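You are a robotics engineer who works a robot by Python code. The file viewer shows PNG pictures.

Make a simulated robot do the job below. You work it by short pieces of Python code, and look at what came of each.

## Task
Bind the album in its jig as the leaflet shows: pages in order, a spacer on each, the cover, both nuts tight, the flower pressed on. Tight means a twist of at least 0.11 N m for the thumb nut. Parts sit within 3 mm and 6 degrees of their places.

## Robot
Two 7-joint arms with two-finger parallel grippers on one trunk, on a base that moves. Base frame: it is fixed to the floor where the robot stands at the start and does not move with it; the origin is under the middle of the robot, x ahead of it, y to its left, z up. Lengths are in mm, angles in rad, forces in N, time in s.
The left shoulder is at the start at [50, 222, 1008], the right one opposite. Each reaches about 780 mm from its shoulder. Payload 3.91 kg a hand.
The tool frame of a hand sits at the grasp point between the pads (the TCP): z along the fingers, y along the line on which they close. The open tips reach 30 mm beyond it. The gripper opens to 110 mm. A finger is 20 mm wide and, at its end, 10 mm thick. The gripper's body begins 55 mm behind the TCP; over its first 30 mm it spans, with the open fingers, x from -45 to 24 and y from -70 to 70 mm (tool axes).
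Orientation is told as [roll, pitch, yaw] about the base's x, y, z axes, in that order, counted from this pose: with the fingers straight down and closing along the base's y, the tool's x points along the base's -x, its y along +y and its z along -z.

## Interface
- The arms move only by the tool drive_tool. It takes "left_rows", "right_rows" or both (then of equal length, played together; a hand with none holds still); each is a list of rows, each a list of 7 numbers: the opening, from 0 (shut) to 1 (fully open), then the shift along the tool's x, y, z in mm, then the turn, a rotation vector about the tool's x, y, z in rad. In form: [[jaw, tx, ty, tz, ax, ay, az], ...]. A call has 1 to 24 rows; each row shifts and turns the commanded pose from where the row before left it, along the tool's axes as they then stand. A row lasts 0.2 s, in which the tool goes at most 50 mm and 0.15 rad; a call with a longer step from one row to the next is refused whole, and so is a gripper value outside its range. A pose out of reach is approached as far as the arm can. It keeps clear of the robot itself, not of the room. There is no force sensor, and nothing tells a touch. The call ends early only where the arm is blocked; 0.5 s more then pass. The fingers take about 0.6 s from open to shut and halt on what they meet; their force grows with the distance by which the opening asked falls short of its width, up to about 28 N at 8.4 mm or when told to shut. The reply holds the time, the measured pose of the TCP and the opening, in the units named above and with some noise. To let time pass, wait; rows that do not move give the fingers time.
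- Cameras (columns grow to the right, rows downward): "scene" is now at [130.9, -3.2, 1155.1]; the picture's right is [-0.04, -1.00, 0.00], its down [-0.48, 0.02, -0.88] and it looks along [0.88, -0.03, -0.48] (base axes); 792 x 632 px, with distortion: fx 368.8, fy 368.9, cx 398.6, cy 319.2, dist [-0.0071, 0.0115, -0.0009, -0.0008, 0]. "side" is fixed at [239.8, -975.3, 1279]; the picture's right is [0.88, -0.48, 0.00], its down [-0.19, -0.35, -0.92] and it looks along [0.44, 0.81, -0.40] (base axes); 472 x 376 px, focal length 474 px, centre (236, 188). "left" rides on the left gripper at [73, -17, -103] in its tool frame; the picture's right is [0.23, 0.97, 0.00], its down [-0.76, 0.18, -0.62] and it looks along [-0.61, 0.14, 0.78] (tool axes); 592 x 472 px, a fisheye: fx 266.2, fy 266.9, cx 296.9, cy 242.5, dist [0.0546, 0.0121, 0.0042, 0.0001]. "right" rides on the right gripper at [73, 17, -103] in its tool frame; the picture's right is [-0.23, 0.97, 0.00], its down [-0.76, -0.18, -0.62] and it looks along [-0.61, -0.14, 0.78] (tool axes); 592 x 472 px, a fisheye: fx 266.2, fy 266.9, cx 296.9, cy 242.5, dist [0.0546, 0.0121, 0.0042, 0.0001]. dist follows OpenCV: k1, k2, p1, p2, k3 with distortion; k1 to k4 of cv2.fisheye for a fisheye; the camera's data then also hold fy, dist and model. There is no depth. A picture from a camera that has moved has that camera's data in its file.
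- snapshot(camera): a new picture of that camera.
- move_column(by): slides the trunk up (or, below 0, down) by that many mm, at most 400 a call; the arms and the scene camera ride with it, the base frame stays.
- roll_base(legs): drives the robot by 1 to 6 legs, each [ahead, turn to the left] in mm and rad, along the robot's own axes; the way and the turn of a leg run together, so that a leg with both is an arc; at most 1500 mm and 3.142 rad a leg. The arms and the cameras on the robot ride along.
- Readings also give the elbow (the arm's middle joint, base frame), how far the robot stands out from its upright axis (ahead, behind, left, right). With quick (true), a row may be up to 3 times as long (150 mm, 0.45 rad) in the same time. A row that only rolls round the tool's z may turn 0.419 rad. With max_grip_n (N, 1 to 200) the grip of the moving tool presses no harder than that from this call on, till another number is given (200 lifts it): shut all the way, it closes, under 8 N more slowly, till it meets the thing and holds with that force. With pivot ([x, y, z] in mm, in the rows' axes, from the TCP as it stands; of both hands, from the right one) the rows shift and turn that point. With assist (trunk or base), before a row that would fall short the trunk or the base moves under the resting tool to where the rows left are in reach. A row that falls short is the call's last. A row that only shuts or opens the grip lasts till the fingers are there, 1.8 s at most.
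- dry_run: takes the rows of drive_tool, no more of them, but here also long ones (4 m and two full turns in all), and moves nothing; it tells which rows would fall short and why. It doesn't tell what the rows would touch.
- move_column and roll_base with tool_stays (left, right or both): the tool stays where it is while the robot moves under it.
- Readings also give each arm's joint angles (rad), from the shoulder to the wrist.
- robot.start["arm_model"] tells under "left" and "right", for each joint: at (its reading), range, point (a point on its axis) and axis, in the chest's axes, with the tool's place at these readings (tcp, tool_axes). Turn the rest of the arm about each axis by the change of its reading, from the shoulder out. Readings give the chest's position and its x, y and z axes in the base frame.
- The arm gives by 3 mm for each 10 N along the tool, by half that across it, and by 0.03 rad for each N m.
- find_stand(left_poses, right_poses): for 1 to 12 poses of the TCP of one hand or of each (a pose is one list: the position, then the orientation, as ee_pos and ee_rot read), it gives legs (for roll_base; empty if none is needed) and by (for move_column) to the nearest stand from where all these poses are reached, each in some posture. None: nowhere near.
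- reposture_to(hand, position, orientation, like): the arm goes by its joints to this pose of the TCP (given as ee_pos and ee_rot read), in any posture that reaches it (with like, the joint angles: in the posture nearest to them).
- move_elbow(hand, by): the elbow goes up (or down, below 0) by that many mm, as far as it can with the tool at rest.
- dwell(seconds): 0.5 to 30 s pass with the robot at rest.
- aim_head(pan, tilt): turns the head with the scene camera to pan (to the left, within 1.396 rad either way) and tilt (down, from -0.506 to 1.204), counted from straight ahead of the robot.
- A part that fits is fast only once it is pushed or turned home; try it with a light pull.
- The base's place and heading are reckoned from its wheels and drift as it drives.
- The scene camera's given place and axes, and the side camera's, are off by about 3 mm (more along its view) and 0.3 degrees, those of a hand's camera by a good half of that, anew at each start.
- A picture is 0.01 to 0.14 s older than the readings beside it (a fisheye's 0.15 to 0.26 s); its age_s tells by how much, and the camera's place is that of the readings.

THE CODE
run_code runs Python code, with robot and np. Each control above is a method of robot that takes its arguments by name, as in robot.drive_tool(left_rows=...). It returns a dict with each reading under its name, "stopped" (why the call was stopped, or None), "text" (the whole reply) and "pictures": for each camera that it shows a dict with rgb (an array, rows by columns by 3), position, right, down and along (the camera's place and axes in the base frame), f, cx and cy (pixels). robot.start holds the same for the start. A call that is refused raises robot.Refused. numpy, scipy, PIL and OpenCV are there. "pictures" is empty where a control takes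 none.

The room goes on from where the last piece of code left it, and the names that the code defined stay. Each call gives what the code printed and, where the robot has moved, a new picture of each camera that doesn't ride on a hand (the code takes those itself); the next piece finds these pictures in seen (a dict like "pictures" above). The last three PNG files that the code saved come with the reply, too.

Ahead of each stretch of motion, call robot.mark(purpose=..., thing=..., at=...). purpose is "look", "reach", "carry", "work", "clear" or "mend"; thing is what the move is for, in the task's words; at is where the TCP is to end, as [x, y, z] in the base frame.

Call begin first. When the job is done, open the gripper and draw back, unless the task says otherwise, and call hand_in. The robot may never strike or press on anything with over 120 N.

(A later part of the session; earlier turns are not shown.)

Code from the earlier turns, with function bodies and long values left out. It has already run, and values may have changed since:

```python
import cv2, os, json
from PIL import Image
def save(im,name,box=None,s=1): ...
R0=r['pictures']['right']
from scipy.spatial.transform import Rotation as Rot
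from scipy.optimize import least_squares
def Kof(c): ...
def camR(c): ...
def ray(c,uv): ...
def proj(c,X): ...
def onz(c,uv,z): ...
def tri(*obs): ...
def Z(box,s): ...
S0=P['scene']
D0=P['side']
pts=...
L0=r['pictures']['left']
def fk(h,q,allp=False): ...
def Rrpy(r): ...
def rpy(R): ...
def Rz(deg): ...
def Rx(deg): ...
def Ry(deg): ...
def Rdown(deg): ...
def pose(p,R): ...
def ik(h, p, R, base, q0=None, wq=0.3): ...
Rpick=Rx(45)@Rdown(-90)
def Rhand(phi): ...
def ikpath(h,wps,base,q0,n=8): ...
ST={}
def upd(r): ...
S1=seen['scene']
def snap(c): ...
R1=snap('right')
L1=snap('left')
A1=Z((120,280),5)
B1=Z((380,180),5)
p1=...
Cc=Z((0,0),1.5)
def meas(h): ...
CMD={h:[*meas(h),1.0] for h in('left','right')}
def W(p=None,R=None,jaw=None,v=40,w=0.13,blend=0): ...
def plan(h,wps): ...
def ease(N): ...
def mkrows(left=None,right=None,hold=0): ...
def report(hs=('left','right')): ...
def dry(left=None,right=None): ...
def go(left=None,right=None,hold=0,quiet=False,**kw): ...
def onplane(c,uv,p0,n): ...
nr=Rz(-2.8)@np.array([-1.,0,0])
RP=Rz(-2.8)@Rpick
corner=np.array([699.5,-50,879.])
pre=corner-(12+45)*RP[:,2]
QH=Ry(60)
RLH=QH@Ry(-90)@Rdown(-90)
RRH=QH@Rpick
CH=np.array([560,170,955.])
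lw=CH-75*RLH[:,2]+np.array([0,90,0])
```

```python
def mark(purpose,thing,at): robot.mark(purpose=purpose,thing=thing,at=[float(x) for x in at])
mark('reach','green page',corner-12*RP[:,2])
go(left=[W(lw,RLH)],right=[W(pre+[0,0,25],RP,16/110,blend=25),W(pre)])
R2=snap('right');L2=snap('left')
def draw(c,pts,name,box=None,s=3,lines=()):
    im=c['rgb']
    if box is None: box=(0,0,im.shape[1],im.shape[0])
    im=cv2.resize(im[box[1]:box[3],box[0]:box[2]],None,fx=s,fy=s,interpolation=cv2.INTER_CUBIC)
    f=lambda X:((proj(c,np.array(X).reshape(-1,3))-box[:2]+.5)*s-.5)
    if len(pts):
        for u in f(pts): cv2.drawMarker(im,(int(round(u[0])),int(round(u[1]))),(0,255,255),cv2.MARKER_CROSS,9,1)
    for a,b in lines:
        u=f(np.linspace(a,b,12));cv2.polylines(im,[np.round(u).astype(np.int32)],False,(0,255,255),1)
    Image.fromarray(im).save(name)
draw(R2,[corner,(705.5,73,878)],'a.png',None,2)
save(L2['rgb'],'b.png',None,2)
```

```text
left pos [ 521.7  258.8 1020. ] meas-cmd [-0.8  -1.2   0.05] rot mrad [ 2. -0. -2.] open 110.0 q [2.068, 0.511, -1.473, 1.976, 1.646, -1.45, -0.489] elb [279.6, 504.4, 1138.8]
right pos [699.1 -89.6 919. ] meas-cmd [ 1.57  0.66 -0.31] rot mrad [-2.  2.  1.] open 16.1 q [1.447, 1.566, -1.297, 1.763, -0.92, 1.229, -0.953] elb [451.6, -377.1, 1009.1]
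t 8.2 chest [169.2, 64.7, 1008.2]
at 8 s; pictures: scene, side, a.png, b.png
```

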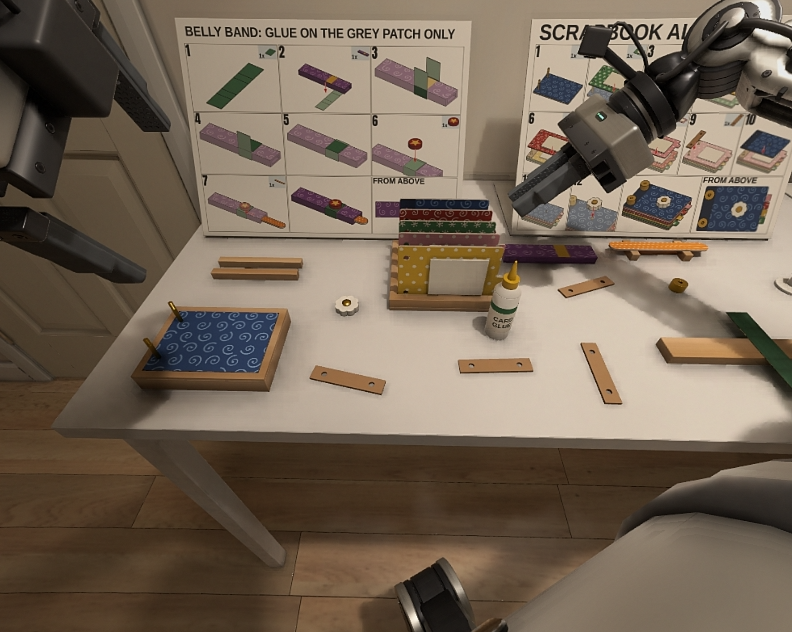

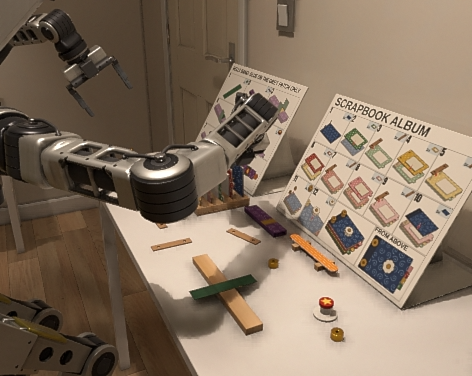

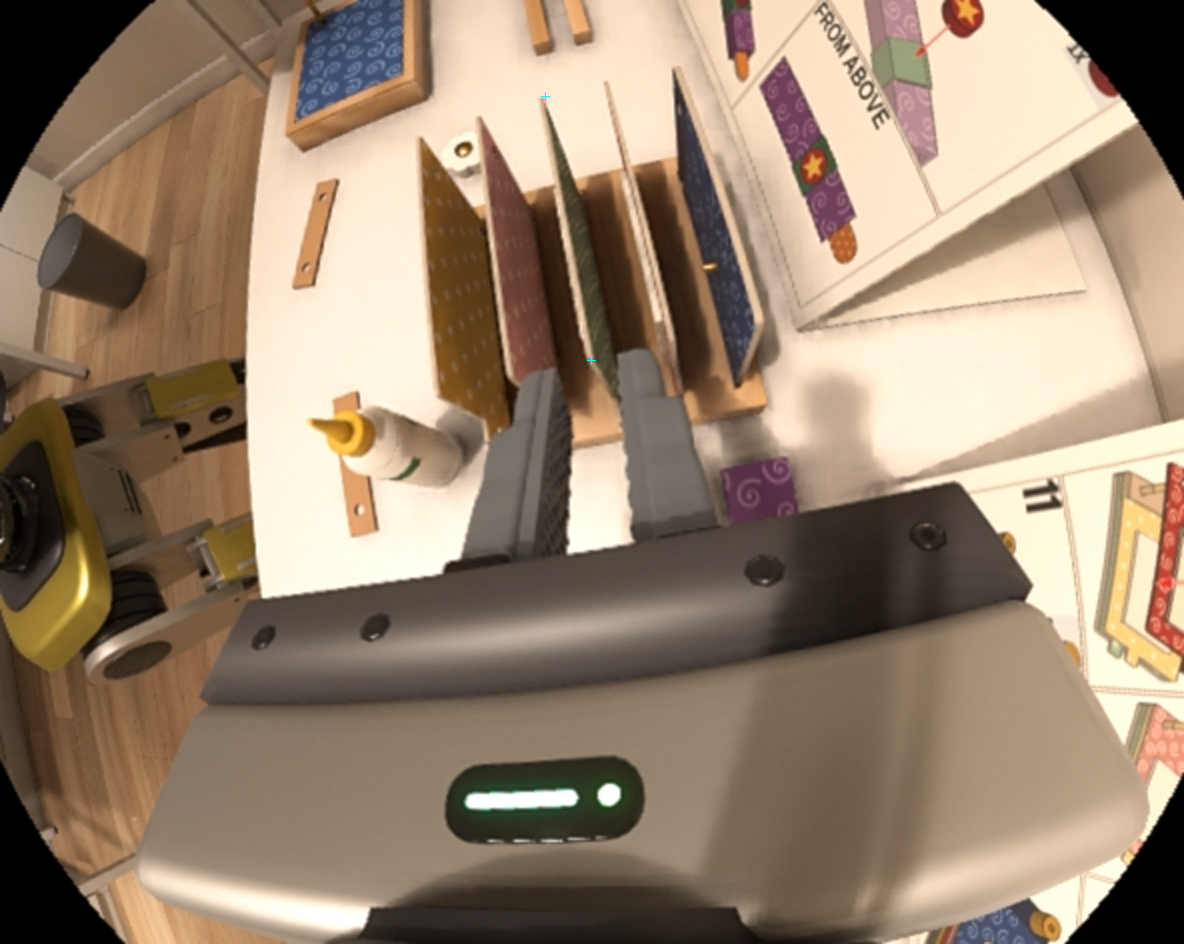

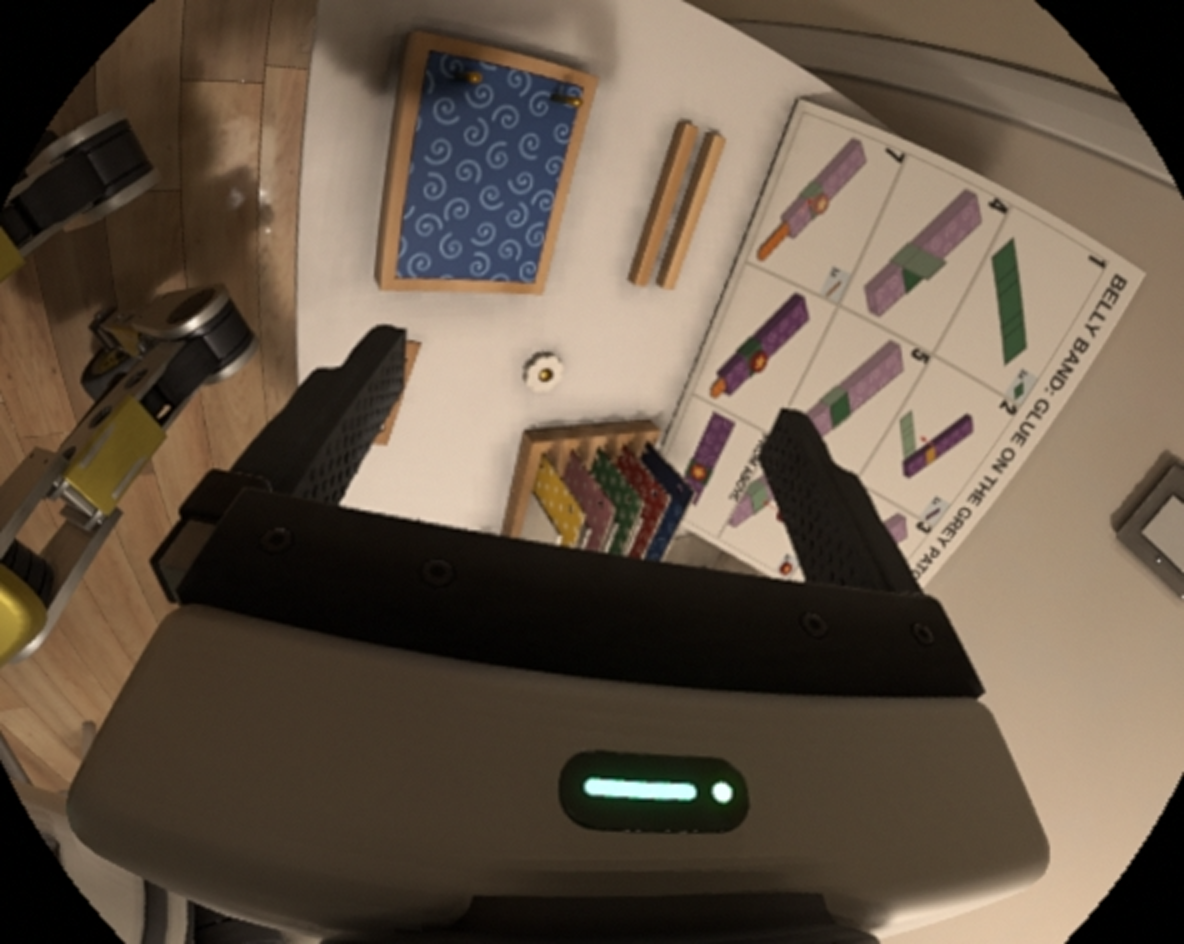

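```python
S2=seen['scene'];D2=seen['side']
def toolpts(h,X):
    p,R=meas(h);return p+np.array(X,float)@R.T
tips=lambda o:[(x,s*(o/2+t),30) for x in(-10,10) for s in(-1,1) for t in(0,10)]
draw(R2,np.vstack([toolpts('right',tips(16.1)),[corner,(705.5,73,878)]]),'a.png',(195,25,395,235),6)
draw(S2,np.vstack([toolpts('right',tips(16.1)),[corner,(705.5,73,878)]]),'b.png',(380,150,580,320),6)
draw(L2,toolpts('left',tips(110)),'c.png',(150,5,430,260),5)
```

```text
at 8 s; pictures: a.png, b.png, c.png
```

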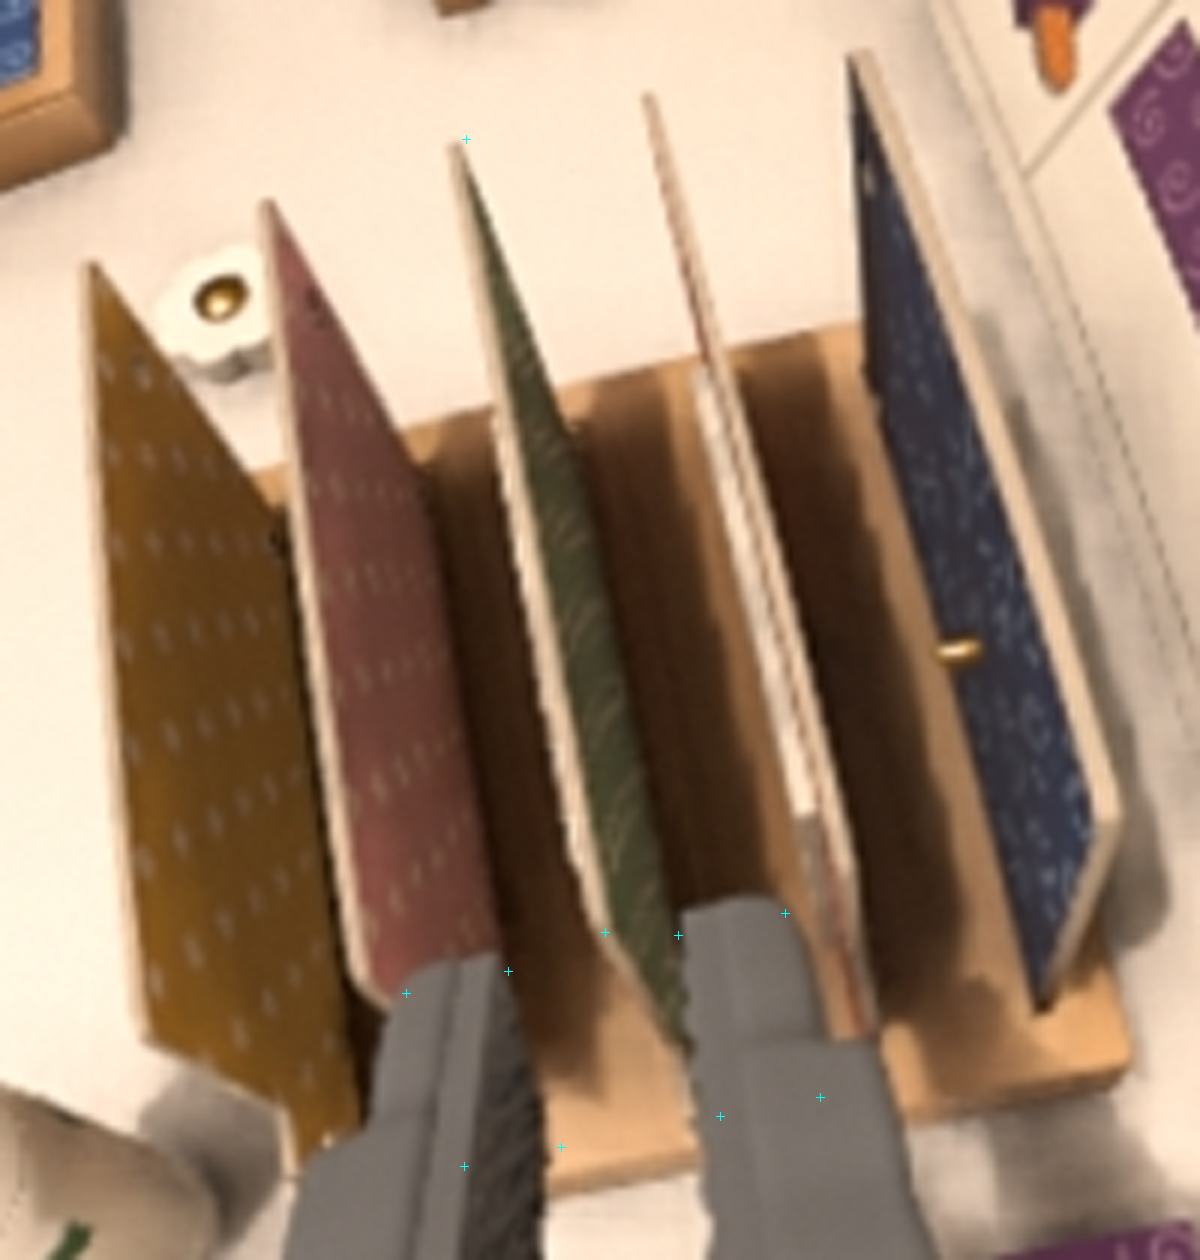

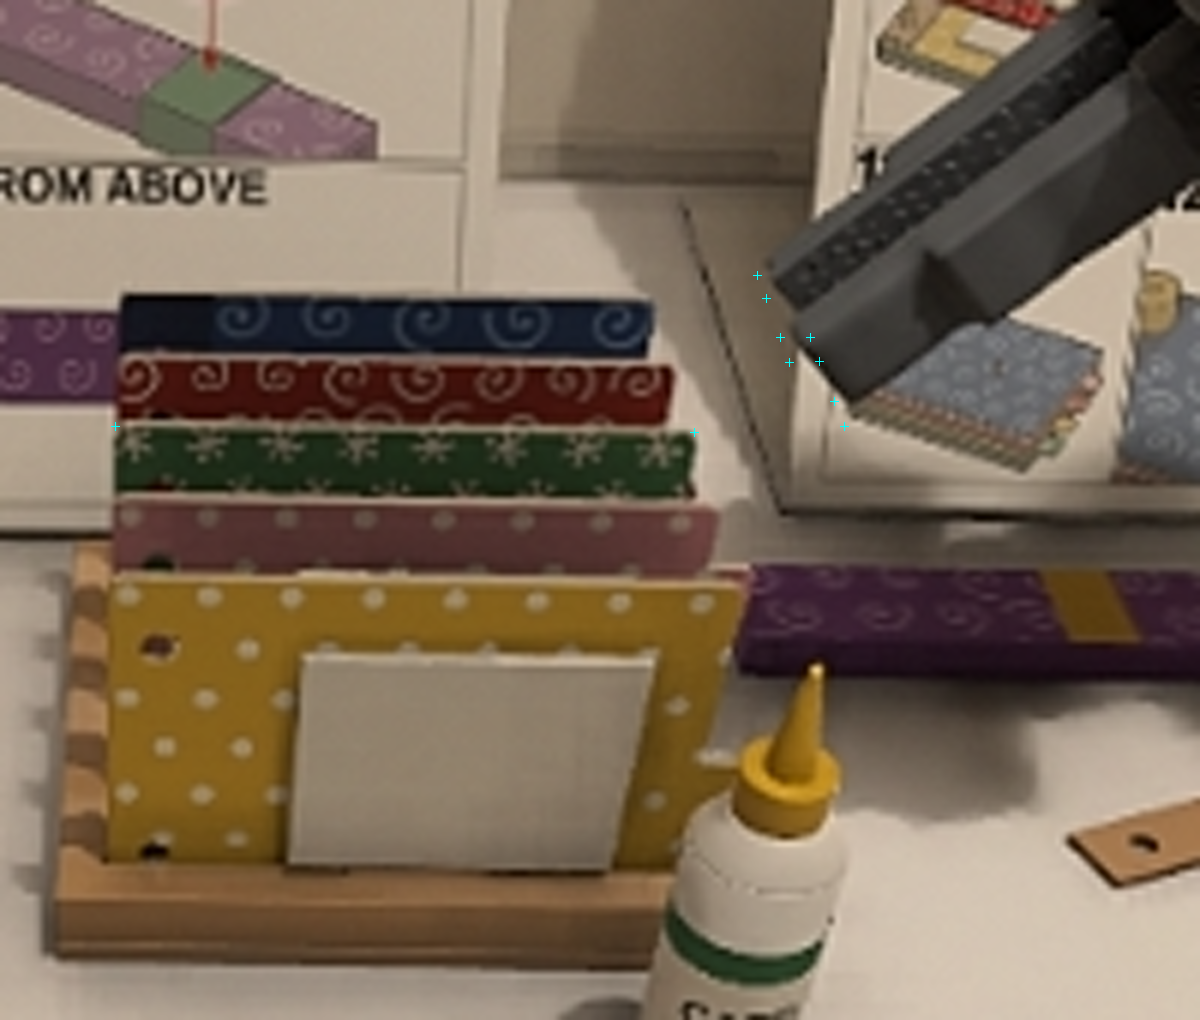

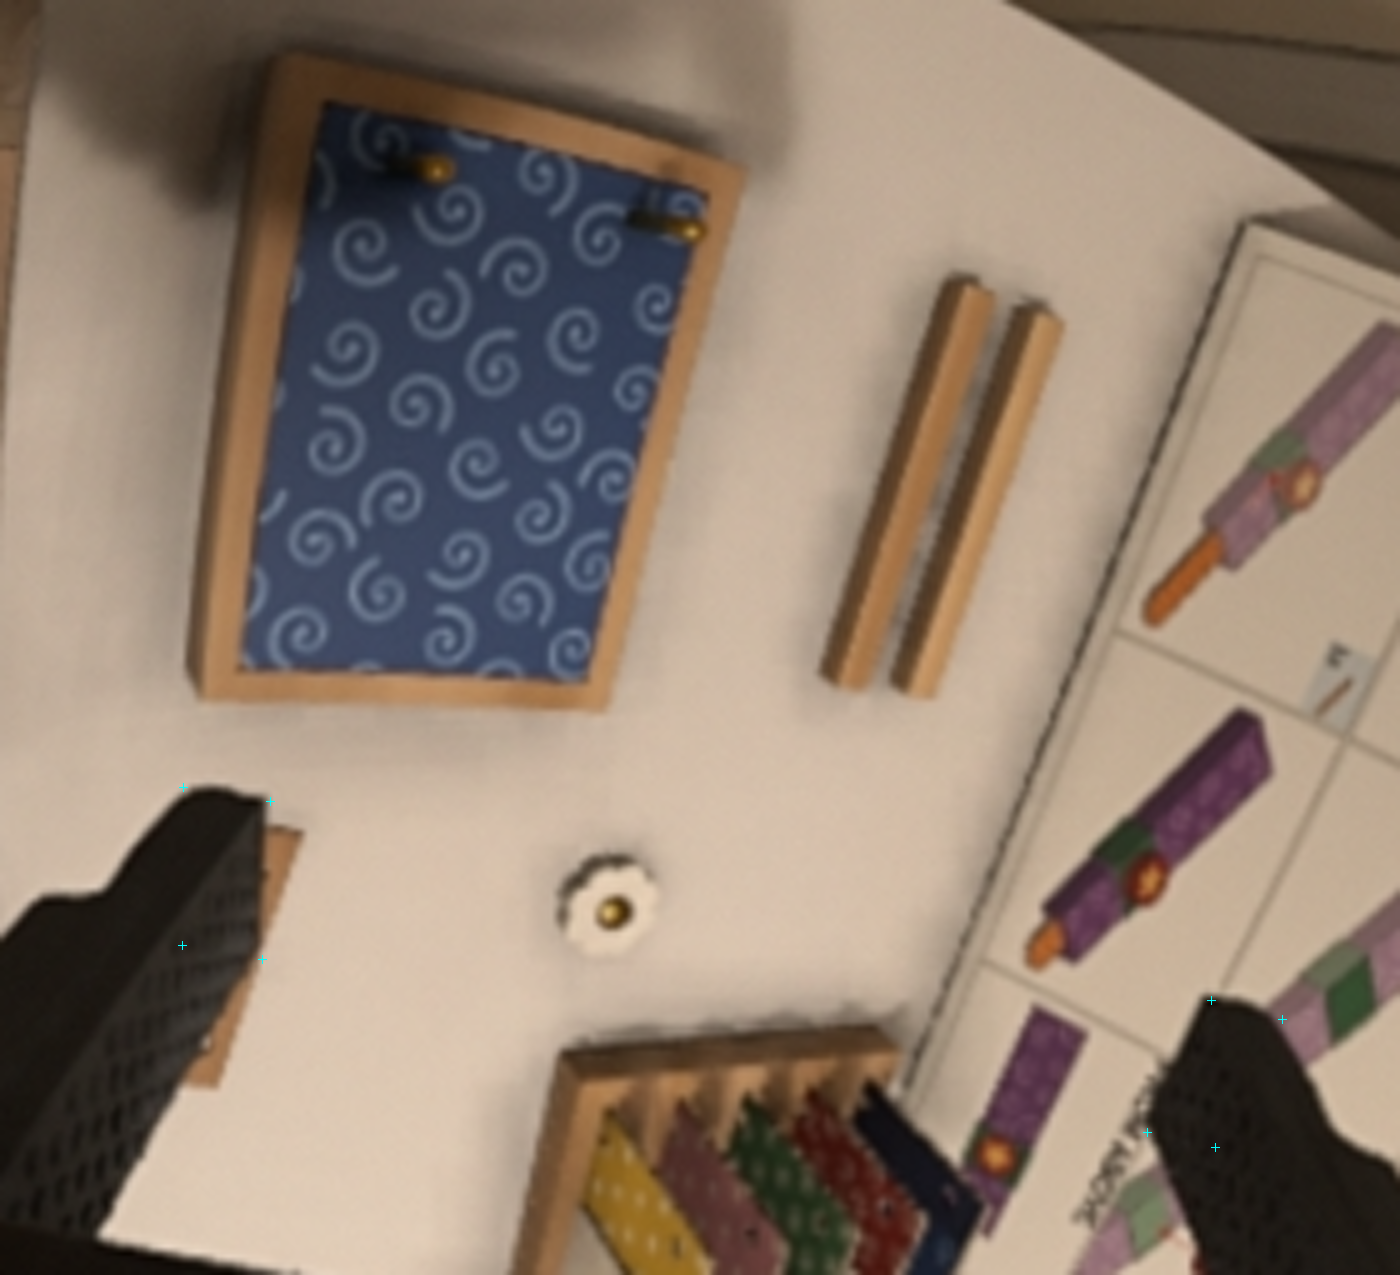

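```python
def tiles(items,name,r=14,s=10,cols=6,gamma=1.0):
    T=[]
    for c,uv in items:
        u,v=int(round(uv[0])),int(round(uv[1]))
        im=cv2.copyMakeBorder(c['rgb'],r,r,r,r,cv2.BORDER_CONSTANT)[v:v+2*r+1,u:u+2*r+1].astype(float)
        if gamma!=1: im=255*(im/max(im.max(),1))**gamma
        im=cv2.resize(im.astype(np.uint8),None,fx=s,fy=s,interpolation=cv2.INTER_CUBIC)
        x=(uv[0]-u+r+.5)*s-.5;y=(uv[1]-v+r+.5)*s-.5
        cv2.drawMarker(im,(int(round(x)),int(round(y))),(0,255,255),cv2.MARKER_CROSS,11,1)
        im[0]=255;im[:,0]=255
        T.append(im)
    while len(T)%cols: T.append(np.zeros_like(T[0]))
    Image.fromarray(np.vstack([np.hstack(T[i:i+cols]) for i in range(0,len(T),cols)])).save(name)
H2=Z((0,0),2)
scrL=[H2(276,540),H2(437,573),H2(813,624),H2(922,633)]
scrR=[H2(263,636),H2(374,627),H2(764,571),H2(927,535)]
tipL=[H2(406,329),H2(784,409),H2(404,391),H2(761,455)]
tipR=[H2(408,406),H2(428,459),H2(787,322),H2(787,384)]
tiles([(L0,u) for u in scrL]+[(R0,u) for u in scrR]+[(L0,u) for u in tipL]+[(R0,u) for u in tipR],'a.png',r=14,s=10,cols=4,gamma=0.6)
```

```text
at 8 s; pictures: a.png
```

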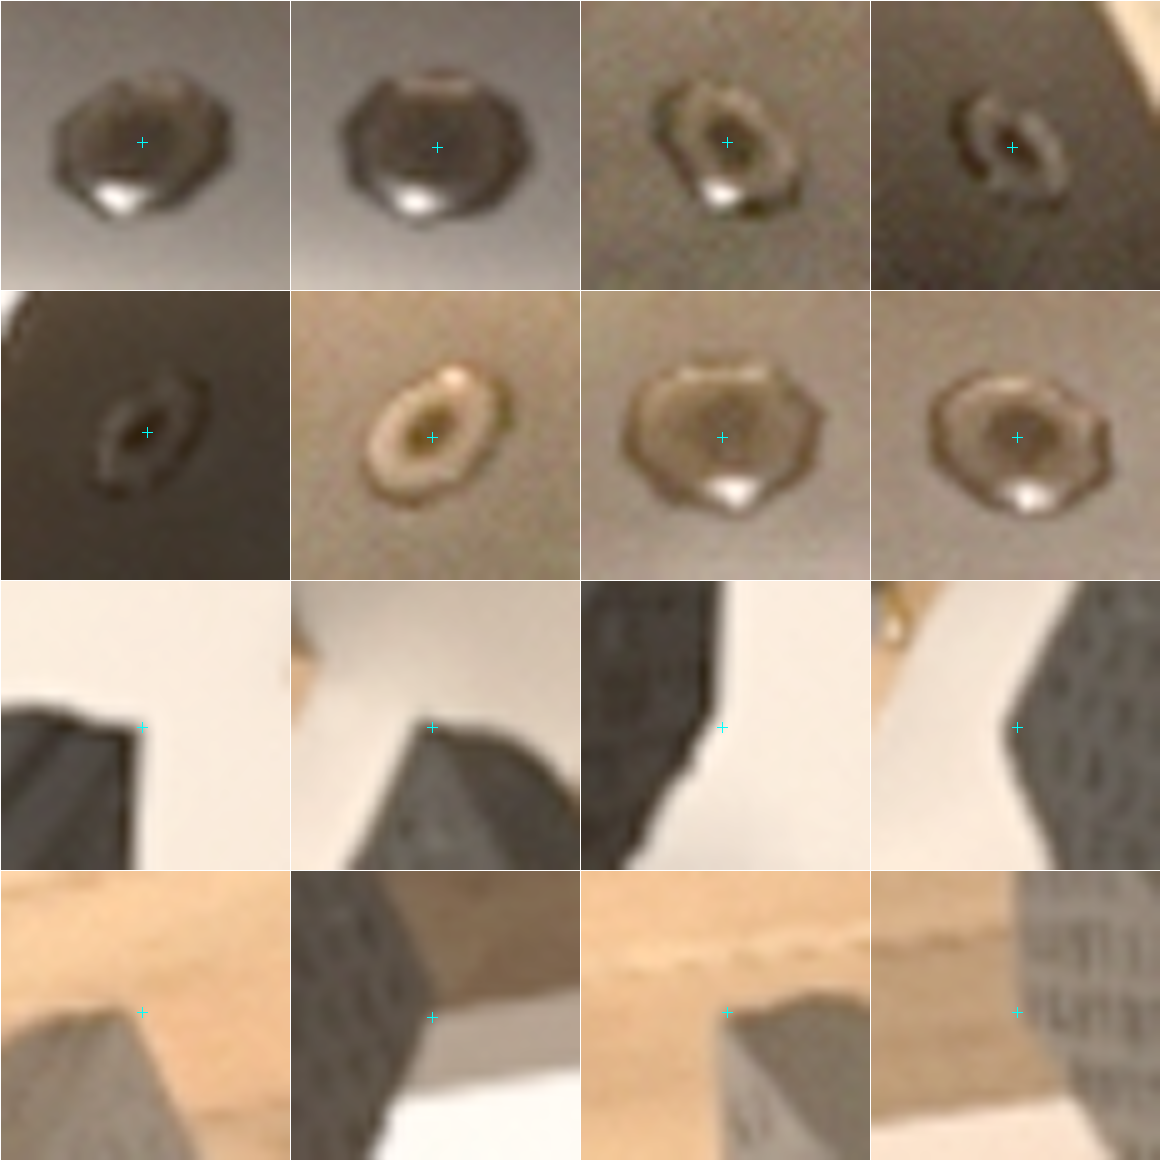

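```python
ad=lambda uv,dx,dy:(uv[0]+dx/10,uv[1]+dy/10)
scrL=[ad(scrL[0],2,-2),ad(scrL[1],-2,-5),ad(scrL[2],2,2),ad(scrL[3],0,1)]
scrR=[ad(scrR[0],-1,0),ad(scrR[1],1,-2),ad(scrR[2],2,-7),ad(scrR[3],2,-3)]
tipL=[ad(tipL[0],-3,2),ad(tipL[1],-12,-8),ad(tipL[2],-6,-8),ad(tipL[3],-14,5)]
tipR=[ad(tipR[0],-16,-4),ad(tipR[1],0,-25),ad(tipR[2],-5,2),ad(tipR[3],0,0)]
# nominal mounts in tool frame from readings
def mount(c,p,R): return R.T@(np.array(c['position'])-p),R.T@camR(c)
MN={'left':mount(L2,*meas('left')),'right':mount(R2,*meas('right'))}
print(MN, mount(R0,np.array(robot.start['right_ee_pos']),Rrpy(robot.start['right_ee_rot'])))
F=Z((195,25),6);G=Z((150,5),5);Cc=Z((0,0),1.5)
VIEWS={'S0':(S0,'scene',0),'D0':(D0,'side',0),'L0':(L0,'left',0),'S1':(S1,'scene',1),'R1':(R1,'right',1),'L1':(L1,'left',1),'R2':(R2,'right',1),'L2':(L2,'left',1)}
OBS=[]
for k,(a,b) in pts.items():
    if k.startswith('rail'):continue
    OBS+=[('S0',k,a),('D0',k,b)]
for k,uv in p1.items(): OBS.append(('S1',k,uv if k!='pink TR' else B1(598,273)))
for k,uv in {'yel TL':F(90,263),'yel TR':F(145,1035),'pink TL':F(267,201),'pink TR':F(358,985),'gre TL':F(455,144),'red TL':F(648,93),'red TR':F(846,872),'cov TL':F(860,50),'cov TR':F(1108,812),'flower':F(222,297),'glue tip':H2(311,424),'jig NR':H2(287,135),'s1 hL':H2(324,196),'s1 hR':H2(306,268),'s2 hR':H2(361,510)}.items(): OBS.append(('R2',k,uv))
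for k,uv in {'back NL':G(324,100),'back NR':G(238,670),'back FR':G(586,683),'jig NL':G(288,54),'jig NR':G(203,698),'jig FR':G(606,711),'post_near_top':G(437,168),'post_far_top':G(692,230),'flower':G(613,912)}.items(): OBS.append(('L2',k,uv))
for k,uv in {'s2 hL':(373,209),'s2 hR':(303,201),'s3 hN':(205,146),'s3 hF':(205,209),'s1 hR':(514,209),'s1 hL':(570,243),'flower':(514,343)}.items(): OBS.append(('R1',k,Cc(*uv)))
for k,uv in {'s1 hR':(1046,39),'s1 hL':(1082,78),'flower':(1029,165),'jig NR':(1133,87),'jig FR':(1084,181),'jig NL':(1255,172)}.items():
    u=Cc(*uv);OBS.append(('L1',k,(u[0]-592,u[1])))
for k,uv in {'s1 hR':(455,318),'s1 hL':(519,347),'flower':(479,456),'s2 hL':(320,322),'s2 hR':(265,314),'s3 hN':(171,261),'s3 hF':(178,320),'jig NR':(597,341),'jig FR':(564,460),'s4 hL':(186,420),'s4 hR':(151,426)}.items(): OBS.append(('L0',k,H2(*uv)))
tiles([(VIEWS[v][0],uv) for v,k,uv in OBS if v in('R2','L2','R1','L1','L0')],'a.png',r=8,s=8,cols=10)
print([(v,k) for v,k,uv in OBS if v in('R2','L2','R1','L1','L0')])
```

```text
{'left': (array([  72.21,  -17.44, -102.65]), array([[ 0.23, -0.76, -0.61],
       [ 0.97,  0.18,  0.14],
       [ 0.  , -0.62,  0.78]])), 'right': (array([  72.54,   16.91, -103.93]), array([[-0.23, -0.76, -0.61],
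       [ 0.97, -0.18, -0.14],
       [ 0.  , -0.62,  0.78]]))} (array([  72.8 ,   16.1 , -102.61]), array([[-0.23, -0.76, -0.61],
       [ 0.97, -0.18, -0.14],
       [ 0.  , -0.62,  0.78]]))
[('R2', 'yel TL'), ('R2', 'yel TR'), ('R2', 'pink TL'), ('R2', 'pink TR'), ('R2', 'gre TL'), ('R2', 'red TL'), ('R2', 'red TR'), ('R2', 'cov TL'), ('R2', 'cov TR'), ('R2', 'flower'), ('R2', 'glue tip'), ('R2', 'jig NR'), ('R2', 's1 hL'), ('R2', 's1 hR'), ('R2', 's2 hR'), ('L2', 'back NL'), ('L2', 'back NR'), ('L2', 'back FR'), ('L2', 'jig NL'), ('L2', 'jig NR'), ('L2', 'jig FR'), ('L2', 'post_near_top'), ('L2', 'post_far_top'), ('L2', 'flower'), ('R1', 's2 hL'), ('R1', 's2 hR'), ('R1', 's3 hN'), ('R1', 's3 hF'), ('R1', 's1 hR'), ('R1', 's1 hL'), ('R1', 'flower'), ('L1', 's1 hR'), ('L1', 's1 hL'), ('L1', 'flower'), ('L1', 'jig NR'), ('L1', 'jig FR'), ('L1', 'jig NL'), ('L0', 's1 hR'), ('L0', 's1 hL'), ('L0', 'flower'), ('L0', 's2 hL'), ('L0', 's2 hR'), ('L0', 's3 hN'), ('L0', 's3 hF'), ('L0', 'jig NR'), ('L0', 'jig FR'), ('L0', 's4 hL'), ('L0', 's4 hR')]
at 8 s; pictures: a.png
```

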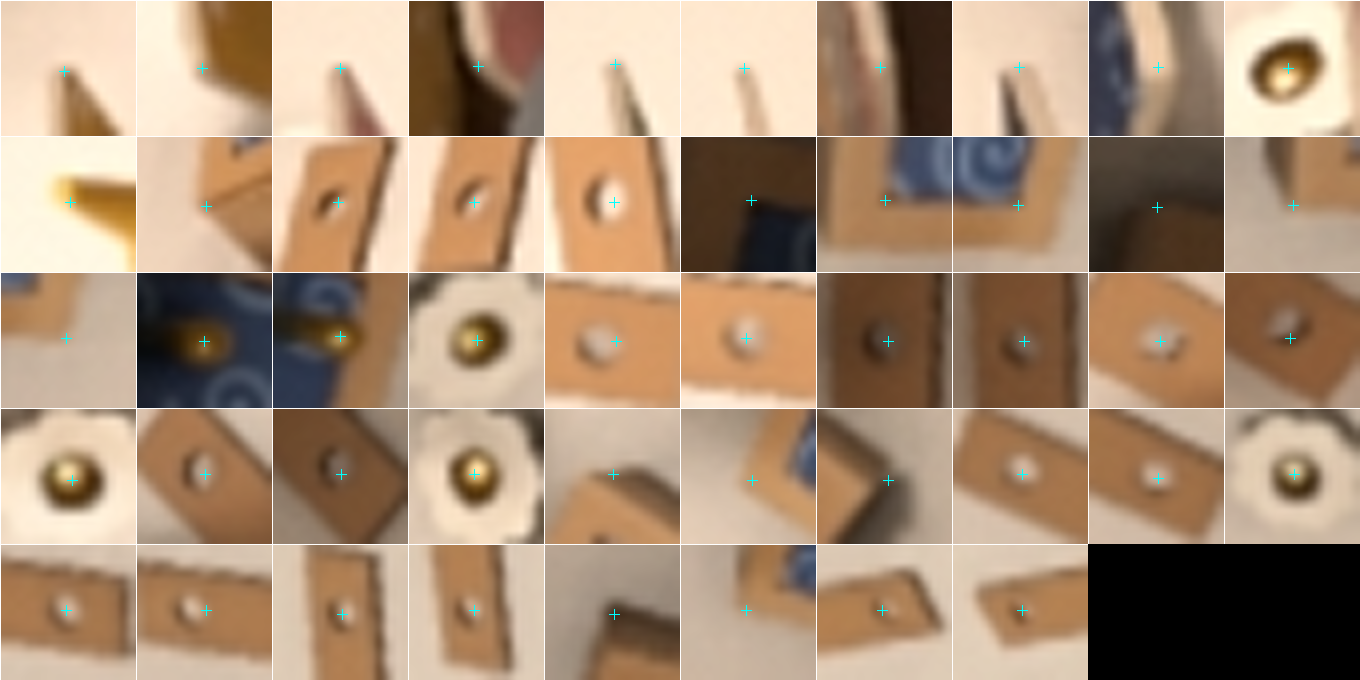

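```python
fix={('R2','glue tip'):(-7,-11),('R2','s1 hL'):(-6,1),('R2','s1 hR'):(-3,-2),('R2','s2 hR'):(-6,-3),('R1','s2 hL'):(-17,2),('R1','s2 hR'):(-2,0),('R1','s3 hN'):(-5,0),('R1','s3 hF'):(-3,0),('R1','s1 hR'):(4,1),('R1','s1 hL'):(-1,-11),
('L1','s1 hR'):(-4,-3),('L1','s1 hL'):(-5,-6),('L1','jig NR'):(-11,-2),('L1','jig FR'):(-9,0),('L1','jig NL'):(-8,0),('L0','s1 hR'):(0,-3),('L0','s2 hR'):(-12,1),('L0','s2 hL'):(0,1),('L0','s3 hF'):(-5,1),('L0','jig NR'):(4,3),('L0','jig FR'):(-9,0),('L0','s4 hL'):(2,0),('L2','jig NL'):(-4,2)}
OBS=[(v,k,(uv[0]+fix.get((v,k),(0,0))[0]/8,uv[1]+fix.get((v,k),(0,0))[1]/8)) for v,k,uv in OBS]
Rm={h:MN[h][1] for h in MN}
PM={'left':np.array([72.7,-17,-102.9]),'right':np.array([72.7,17,-102.9])}
def nomcam(h):
    c=dict(L2 if h=='left' else R2);c['position']=PM[h];c['right'],c['down'],c['along']=Rm[h].T;return c
def applyd(c,d):  # d in camera axes: shift mm, rotvec rad
    Rc=camR(c);o=dict(c);o['position']=np.array(c['position'])+Rc@d[:3]
    o['right'],o['down'],o['along']=(Rc@Rot.from_rotvec(d[3:]).as_matrix()).T;return o
def applyw(c,d):
    Rw=Rot.from_rotvec([0,0,d[2]]).as_matrix();o=dict(c);o['position']=Rw@np.array(c['position'])+[d[0],d[1],0]
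    o['right'],o['down'],o['along']=(Rw@camR(c)).T;return o
TOBS=[]  # (hand, function of params, uv)
for h,scr in(('left',scrL),('right',scrR)):
    for i,uv in enumerate(scr): TOBS.append((h,(lambda t,i=i:[t[0],[-t[2],-t[3],t[3],t[2]][i],t[1]]),uv,0.4))
for h,uv,sx,sy,o in [('left',tipL[0],1,-1,110),('left',tipL[1],1,1,110),('left',tipL[2],-1,-1,110),('left',tipL[3],-1,1,110),('right',tipR[0],1,-1,110),('right',tipR[1],-1,-1,110),('right',tipR[2],1,1,110),('right',tipR[3],-1,1,110),('right',F(683,912),1,1,16.1),('right',F(500,953),1,-1,16.1)]:
    TOBS.append((h,(lambda t,sx=sx,sy=sy,o=o:[sx*t[4],sy*(o/2+t[5]),t[6]]),uv,0.5 if sx>0 else 1.0))
T0=np.array([22,-65,55,28,10,0,30.]);TS=np.array([5,10,20,20,0.5,0.5,0.5])
CAMS=['left','right','scene','side']
def BA(extra=None,verbose=True):
    global CAL,PT,ODO,VD,TP
    names=sorted({k for v,k,uv in OBS});vs=list(VIEWS)
    X0=[]
    for k in names:
        X0.append(PT[k] if 'PT' in globals() and k in PT else tri(*[(VIEWS[v][0],uv) for v,kk,uv in OBS if kk==k])[0])
    x0=np.r_[np.zeros(24),np.zeros(3),T0,np.zeros(6*len(vs)),np.ravel(X0)]
    ov={v:([names.index(k) for vv,k,uv in OBS if vv==v],np.array([uv for vv,k,uv in OBS if vv==v])) for v in vs}
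    nc={h:nomcam(h) for h in('left','right')}
    sg={'left':[1.1,1.1,1.6,.002,.002,.002],'right':[1.1,1.1,1.6,.002,.002,.002],'scene':[2,2,3.5,.004,.004,.004],'side':[2,2,3.5,.004,.004,.004]}
    def un(x): return x[:24].reshape(4,6),x[24:27],x[27:34],x[34:34+6*len(vs)].reshape(-1,6),x[34+6*len(vs):].reshape(-1,3)
    def f(x,det=False):
        cal,odo,t,vd,X=un(x);r=[];dd={}
        for i,v in enumerate(vs):
            c,cam,fr=VIEWS[v];c=applyd(c,cal[CAMS.index(cam)]+vd[i])
            if fr==0:c=applyw(c,odo)
            if len(ov[v][0]):
                e=proj(c,X[ov[v][0]])-ov[v][1];dd[v]=e;r.append(e.ravel()/0.5)
        for h in('left','right'):
            c=applyd(nc[h],cal[CAMS.index(h)]);o=[a for a in TOBS if a[0]==h]
            e=proj(c,np.array([a[1](t) for a in o]))-np.array([a[2] for a in o]);dd['tool'+h]=e;r.append((e/np.array([a[3] for a in o])[:,None]).ravel())
        if det:return dd
        r+=[(cal/np.array([sg[c] for c in CAMS])).ravel(),odo/[5,5,.01],(t-T0)/TS,(vd/[.5,.5,.5,.0015,.0015,.0015]).ravel()]
        if extra: r.append(extra(dict(zip(names,X))))
        return np.concatenate(r)
    s=least_squares(f,x0,loss='soft_l1',f_scale=2,x_scale='jac',max_nfev=25)
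    cal,ODO,TP,vd,X=un(s.x);CAL=dict(zip(CAMS,cal));PT=dict(zip(names,X));VD=dict(zip(vs,vd))
    if verbose:
        for c in CAMS:print(c,CAL[c][:3],CAL[c][3:]*1000)
        print('odo',ODO*[1,1,1000],'tool',TP)
        for v,e in f(s.x,True).items():print(v,'rms',np.sqrt((e**2).mean()).round(2),'max',np.abs(e).max().round(2), (VD[v]*[1,1,1,1e3,1e3,1e3]) if v in VD else '')
import time;t_=time.time()
BA(lambda X:np.array([(X[k][2]-X['s1 hL'][2])/0.5 for k in X if k[0]=='s' and k[1] in '1234']))
print(time.time()-t_)
for k,v in PT.items():print(k,v)
```

```text
left [-0.42  1.4  -1.25] [-0.57  0.85  2.46]
right [-0.42  1.87  1.02] [-3.66  2.69  3.45]
scene [-0.77  3.82  4.3 ] [-0.53  1.99 -1.4 ]
side [0.22 1.7  1.59] [-2.19 -0.73  0.89]
odo [1.89 1.25 7.28] tool [ 23.12 -63.27  45.61  25.06   9.61   0.61  30.07]
S0 rms 0.2 max 0.57 [-0.03  0.09 -0.23 -0.54 -0.38 -0.22]
D0 rms 0.36 max 0.98 [ 0.01  0.1   0.03 -0.3  -0.1   0.13]
L0 rms 0.74 max 3.2 [-0.07  0.24  0.08 -0.78 -0.13 -0.13]
S1 rms 0.22 max 0.61 [-0.02  0.09  0.31  0.47  0.66  0.03]
R1 rms 0.25 max 0.41 [-0.   -0.31 -0.5   1.28 -0.12 -0.4 ]
L1 rms 0.34 max 0.74 [-0.38  0.08 -0.01 -0.19 -0.94 -0.38]
R2 rms 0.2 max 0.48 [ 0.08 -0.14  0.32 -1.37  0.36 -0.6 ]
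L2 rms 0.29 max 0.77 [ 0.2   0.08 -0.32 -0.2   0.45  0.34]
toolleft rms 0.34 max 0.7 
toolright rms 0.41 max 0.95 
3.8104248046875
back FR [610.58 222.07 802.76]
back NL [526.85 350.37 801.35]
back NR [521.02 225.69 802.4 ]
cov TL [761.41  70.28 873.67]
cov TR [756.28 -51.64 874.53]
flower [642.63 142.8  789.02]
glue tip [596.73 -48.07 888.69]
gre TL [703.52  72.38 873.48]
gre TR [698.83 -49.69 874.24]
jig FR [618.93 213.77 801.77]
jig NL [517.99 357.82 801.64]
jig NR [513.2  218.52 800.04]
jig NR bot [512.88 218.07 779.09]
pink TL [675.46  73.54 873.32]
pink TR [669.94 -49.34 874.37]
post_far_base [597.92 336.4  803.67]
post_far_top [598.12 336.28 833.81]
post_near_base [542.66 338.91 803.28]
post_near_top [542.51 338.76 833.41]
red TL [731.39  71.29 873.99]
red TR [726.41 -51.17 874.2 ]
s1 hL [533.74 160.44 781.76]
s1 hR [518.79 106.47 781.81]
s2 hL [542.66  -7.83 781.81]
s2 hR [543.34 -63.5  781.67]
s3 hF [ 560.26 -155.32  781.8 ]
s3 hN [ 504.87 -152.41  781.81]
s4 hL [ 670.11 -167.38  781.74]
s4 hR [ 688.64 -220.22  781.61]
yel TL [647.85  74.51 873.31]
yel TR [642.8  -47.88 874.13]
at 8 s; pictures: none, as the robot has not moved
```

```python
def cal(c,name): return applyd(c,CAL[name])
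def tcp(h,c):
    R=camR(c)@Rm[h].T;p=np.array(c['position'])-R@PM[h];p2,R2_=meas(h)
    return (p+p2)/2,Rot.from_rotvec(0.5*Rot.from_matrix(R2_@R.T).as_rotvec()).as_matrix()@R
def off(h,c):
    p,R=tcp(h,c);return p-CMD[h][0]
print(off('right',R2),off('left',L2))
g=PT['gre TR']-12*RP[:,2]-off('right',R2)
go(right=[W(g,v=25)])
R3=snap('right');print(off('right',R3))
go(right=[W(jaw=0)],hold=1)
R4=snap('right')
save(np.hstack([R3['rgb'][:300,170:420],R4['rgb'][:300,170:420]]),'a.png',None,3)
```

```text
[1.5  0.24 0.  ] [-0.93 -1.44 -0.17]
right pos [698.4 -55.6 882.1] meas-cmd [ 1.49  2.8  -0.62] rot mrad [-3.  4.  4.] open 16.1 q [1.379, 1.511, -1.34, 1.813, -0.969, 1.086, -0.93] elb [467.4, -365.4, 1008.0]
t 9.1 chest [169.2, 64.8, 1008.2]
[ 1.94  2.56 -0.92]
right pos [699.2 -56.5 883.3] meas-cmd [2.29 1.9  0.58] rot mrad [-3. -1.  4.] open 1.2 q [1.381, 1.511, -1.339, 1.815, -0.972, 1.086, -0.93] elb [467.4, -365.4, 1008.0]
t 9.8 chest [169.4, 64.8, 1008.2]
at 10 s; pictures: scene, side, a.png
```

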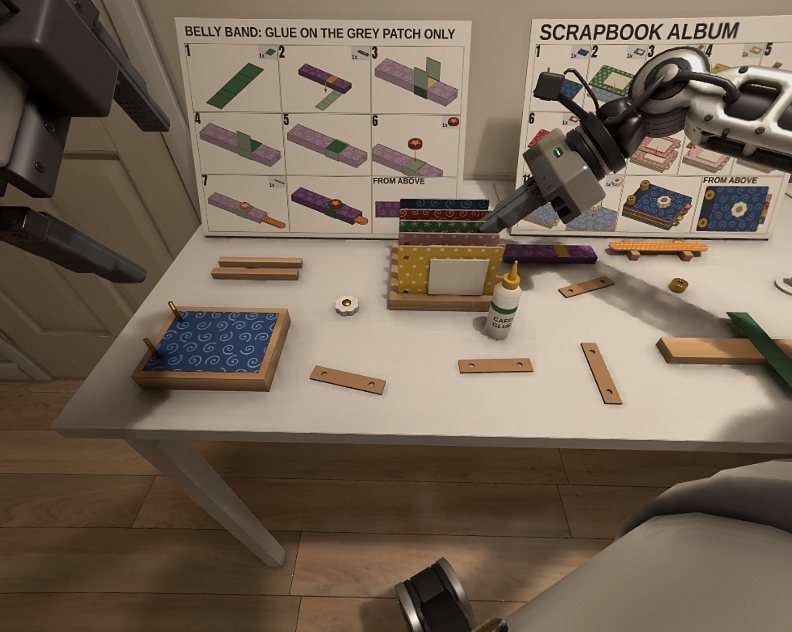

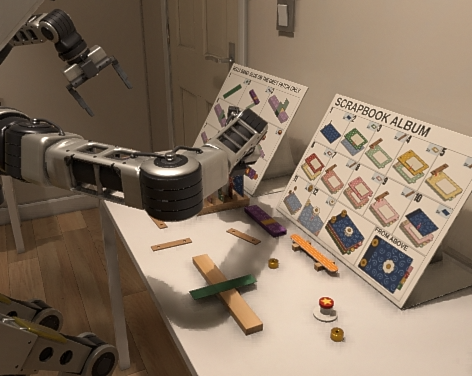

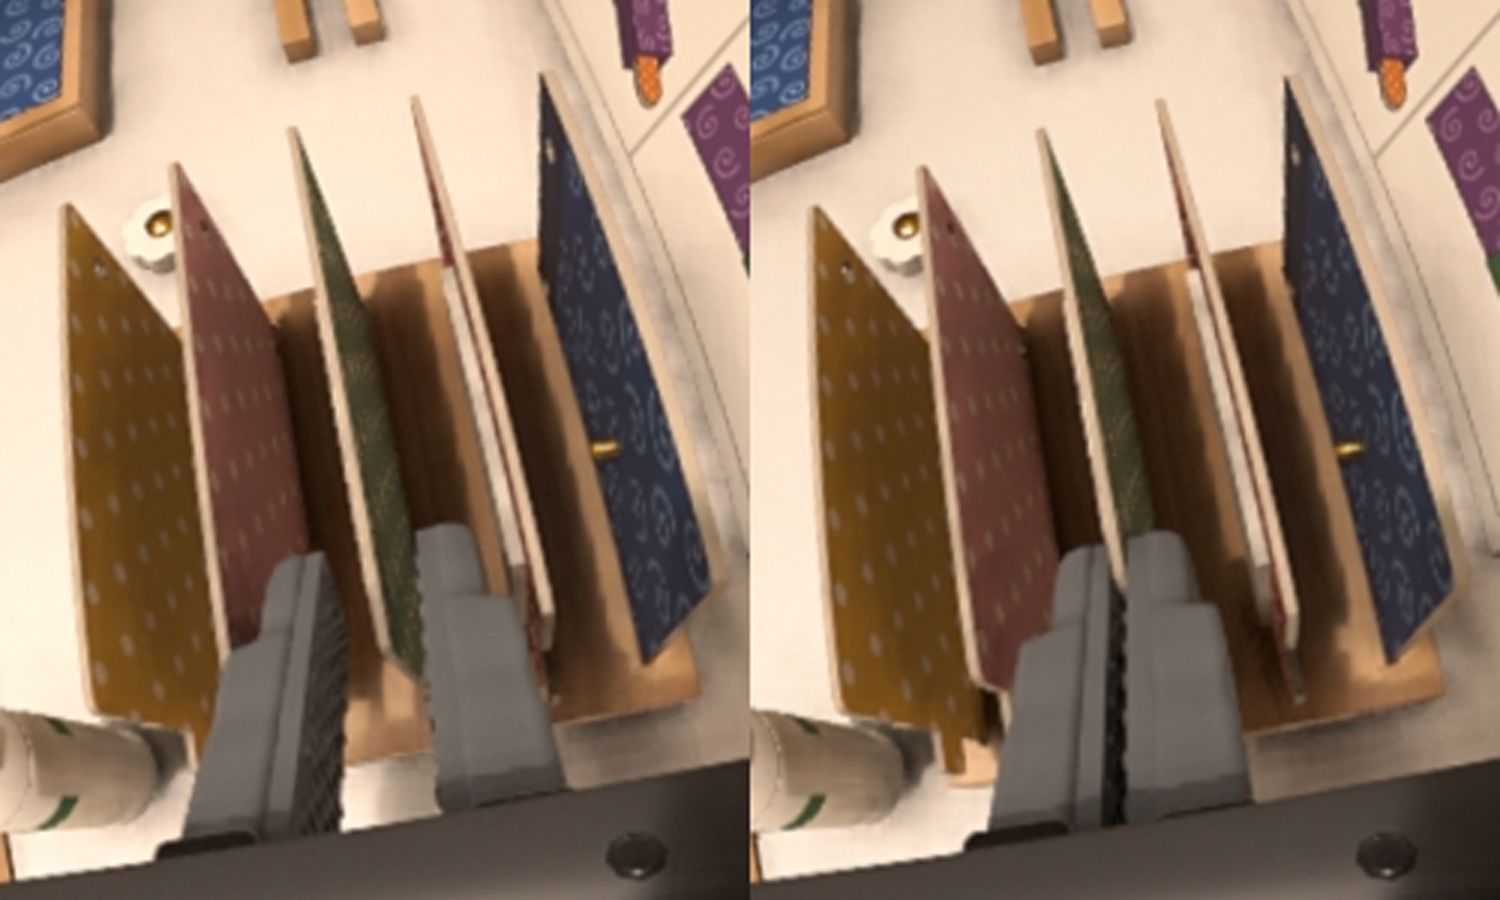

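```python
pr,Rr=tcp('right',R4)
cen=(PT['gre TL']+PT['gre TR'])/2-[0,0,44]
cen_t=Rr.T@(cen-pr);print(cen_t)
HO_R=CH-RRH@cen_t-np.array([1.7,1.2,0])
HO_L=CH-45*RLH[:,2]-np.array([-0.9,-1.3,0])
p0=CMD['right'][0]
wr=[W(p0+[0,0,25],v=20),W(p0+[0,0,125],v=40,blend=25),W(HO_R,RRH)]
wl=[W(HO_L)]
dry(left=wl,right=wr)
mark('carry','green page',HO_R)
go(left=wl,right=wr)
L5=snap('left');R5=snap('right');print(off('left',L5),off('right',R5))
def pagepts(c,Q): # c centre, Q rotation from rack-upright
    return np.array([c+Q@np.array([0,-u,v]) for u,v in[(-61.5,44),(-61.5,-44),(61.5,44),(61.5,-44),(-51.5,28),(-51.5,-28)]])
draw(cal(L5,'left'),pagepts(CH,QH),'a.png',None,2)
draw(cal(R5,'right'),pagepts(CH,QH),'b.png',None,2)
```

```text
[10.98 -1.29 85.76]
rows 14
every row is in reach
left pos [538.8 170.8 995.1] meas-cmd [ 0.4  -0.5   1.13] rot mrad [-0. -0. -0.] open 110.0 q [2.063, 0.222, -1.51, 1.887, 1.578, -1.417, -0.286] elb [334.9, 437.5, 1148.5]
right pos [604.4 101.4 981.3] meas-cmd [-0.34  1.01  0.97] rot mrad [-3.  1.  1.] open 1.2 q [1.497, 1.044, -1.34, 1.669, -0.449, 1.325, -0.098] elb [564.1, -271.0, 1001.3]
t 13.0 chest [169.2, 64.8, 1008.3]
[ 0.56 -0.7   1.3 ] [-0.68  0.16  0.95]
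at 13 s; pictures: scene, side, a.png, b.png
```

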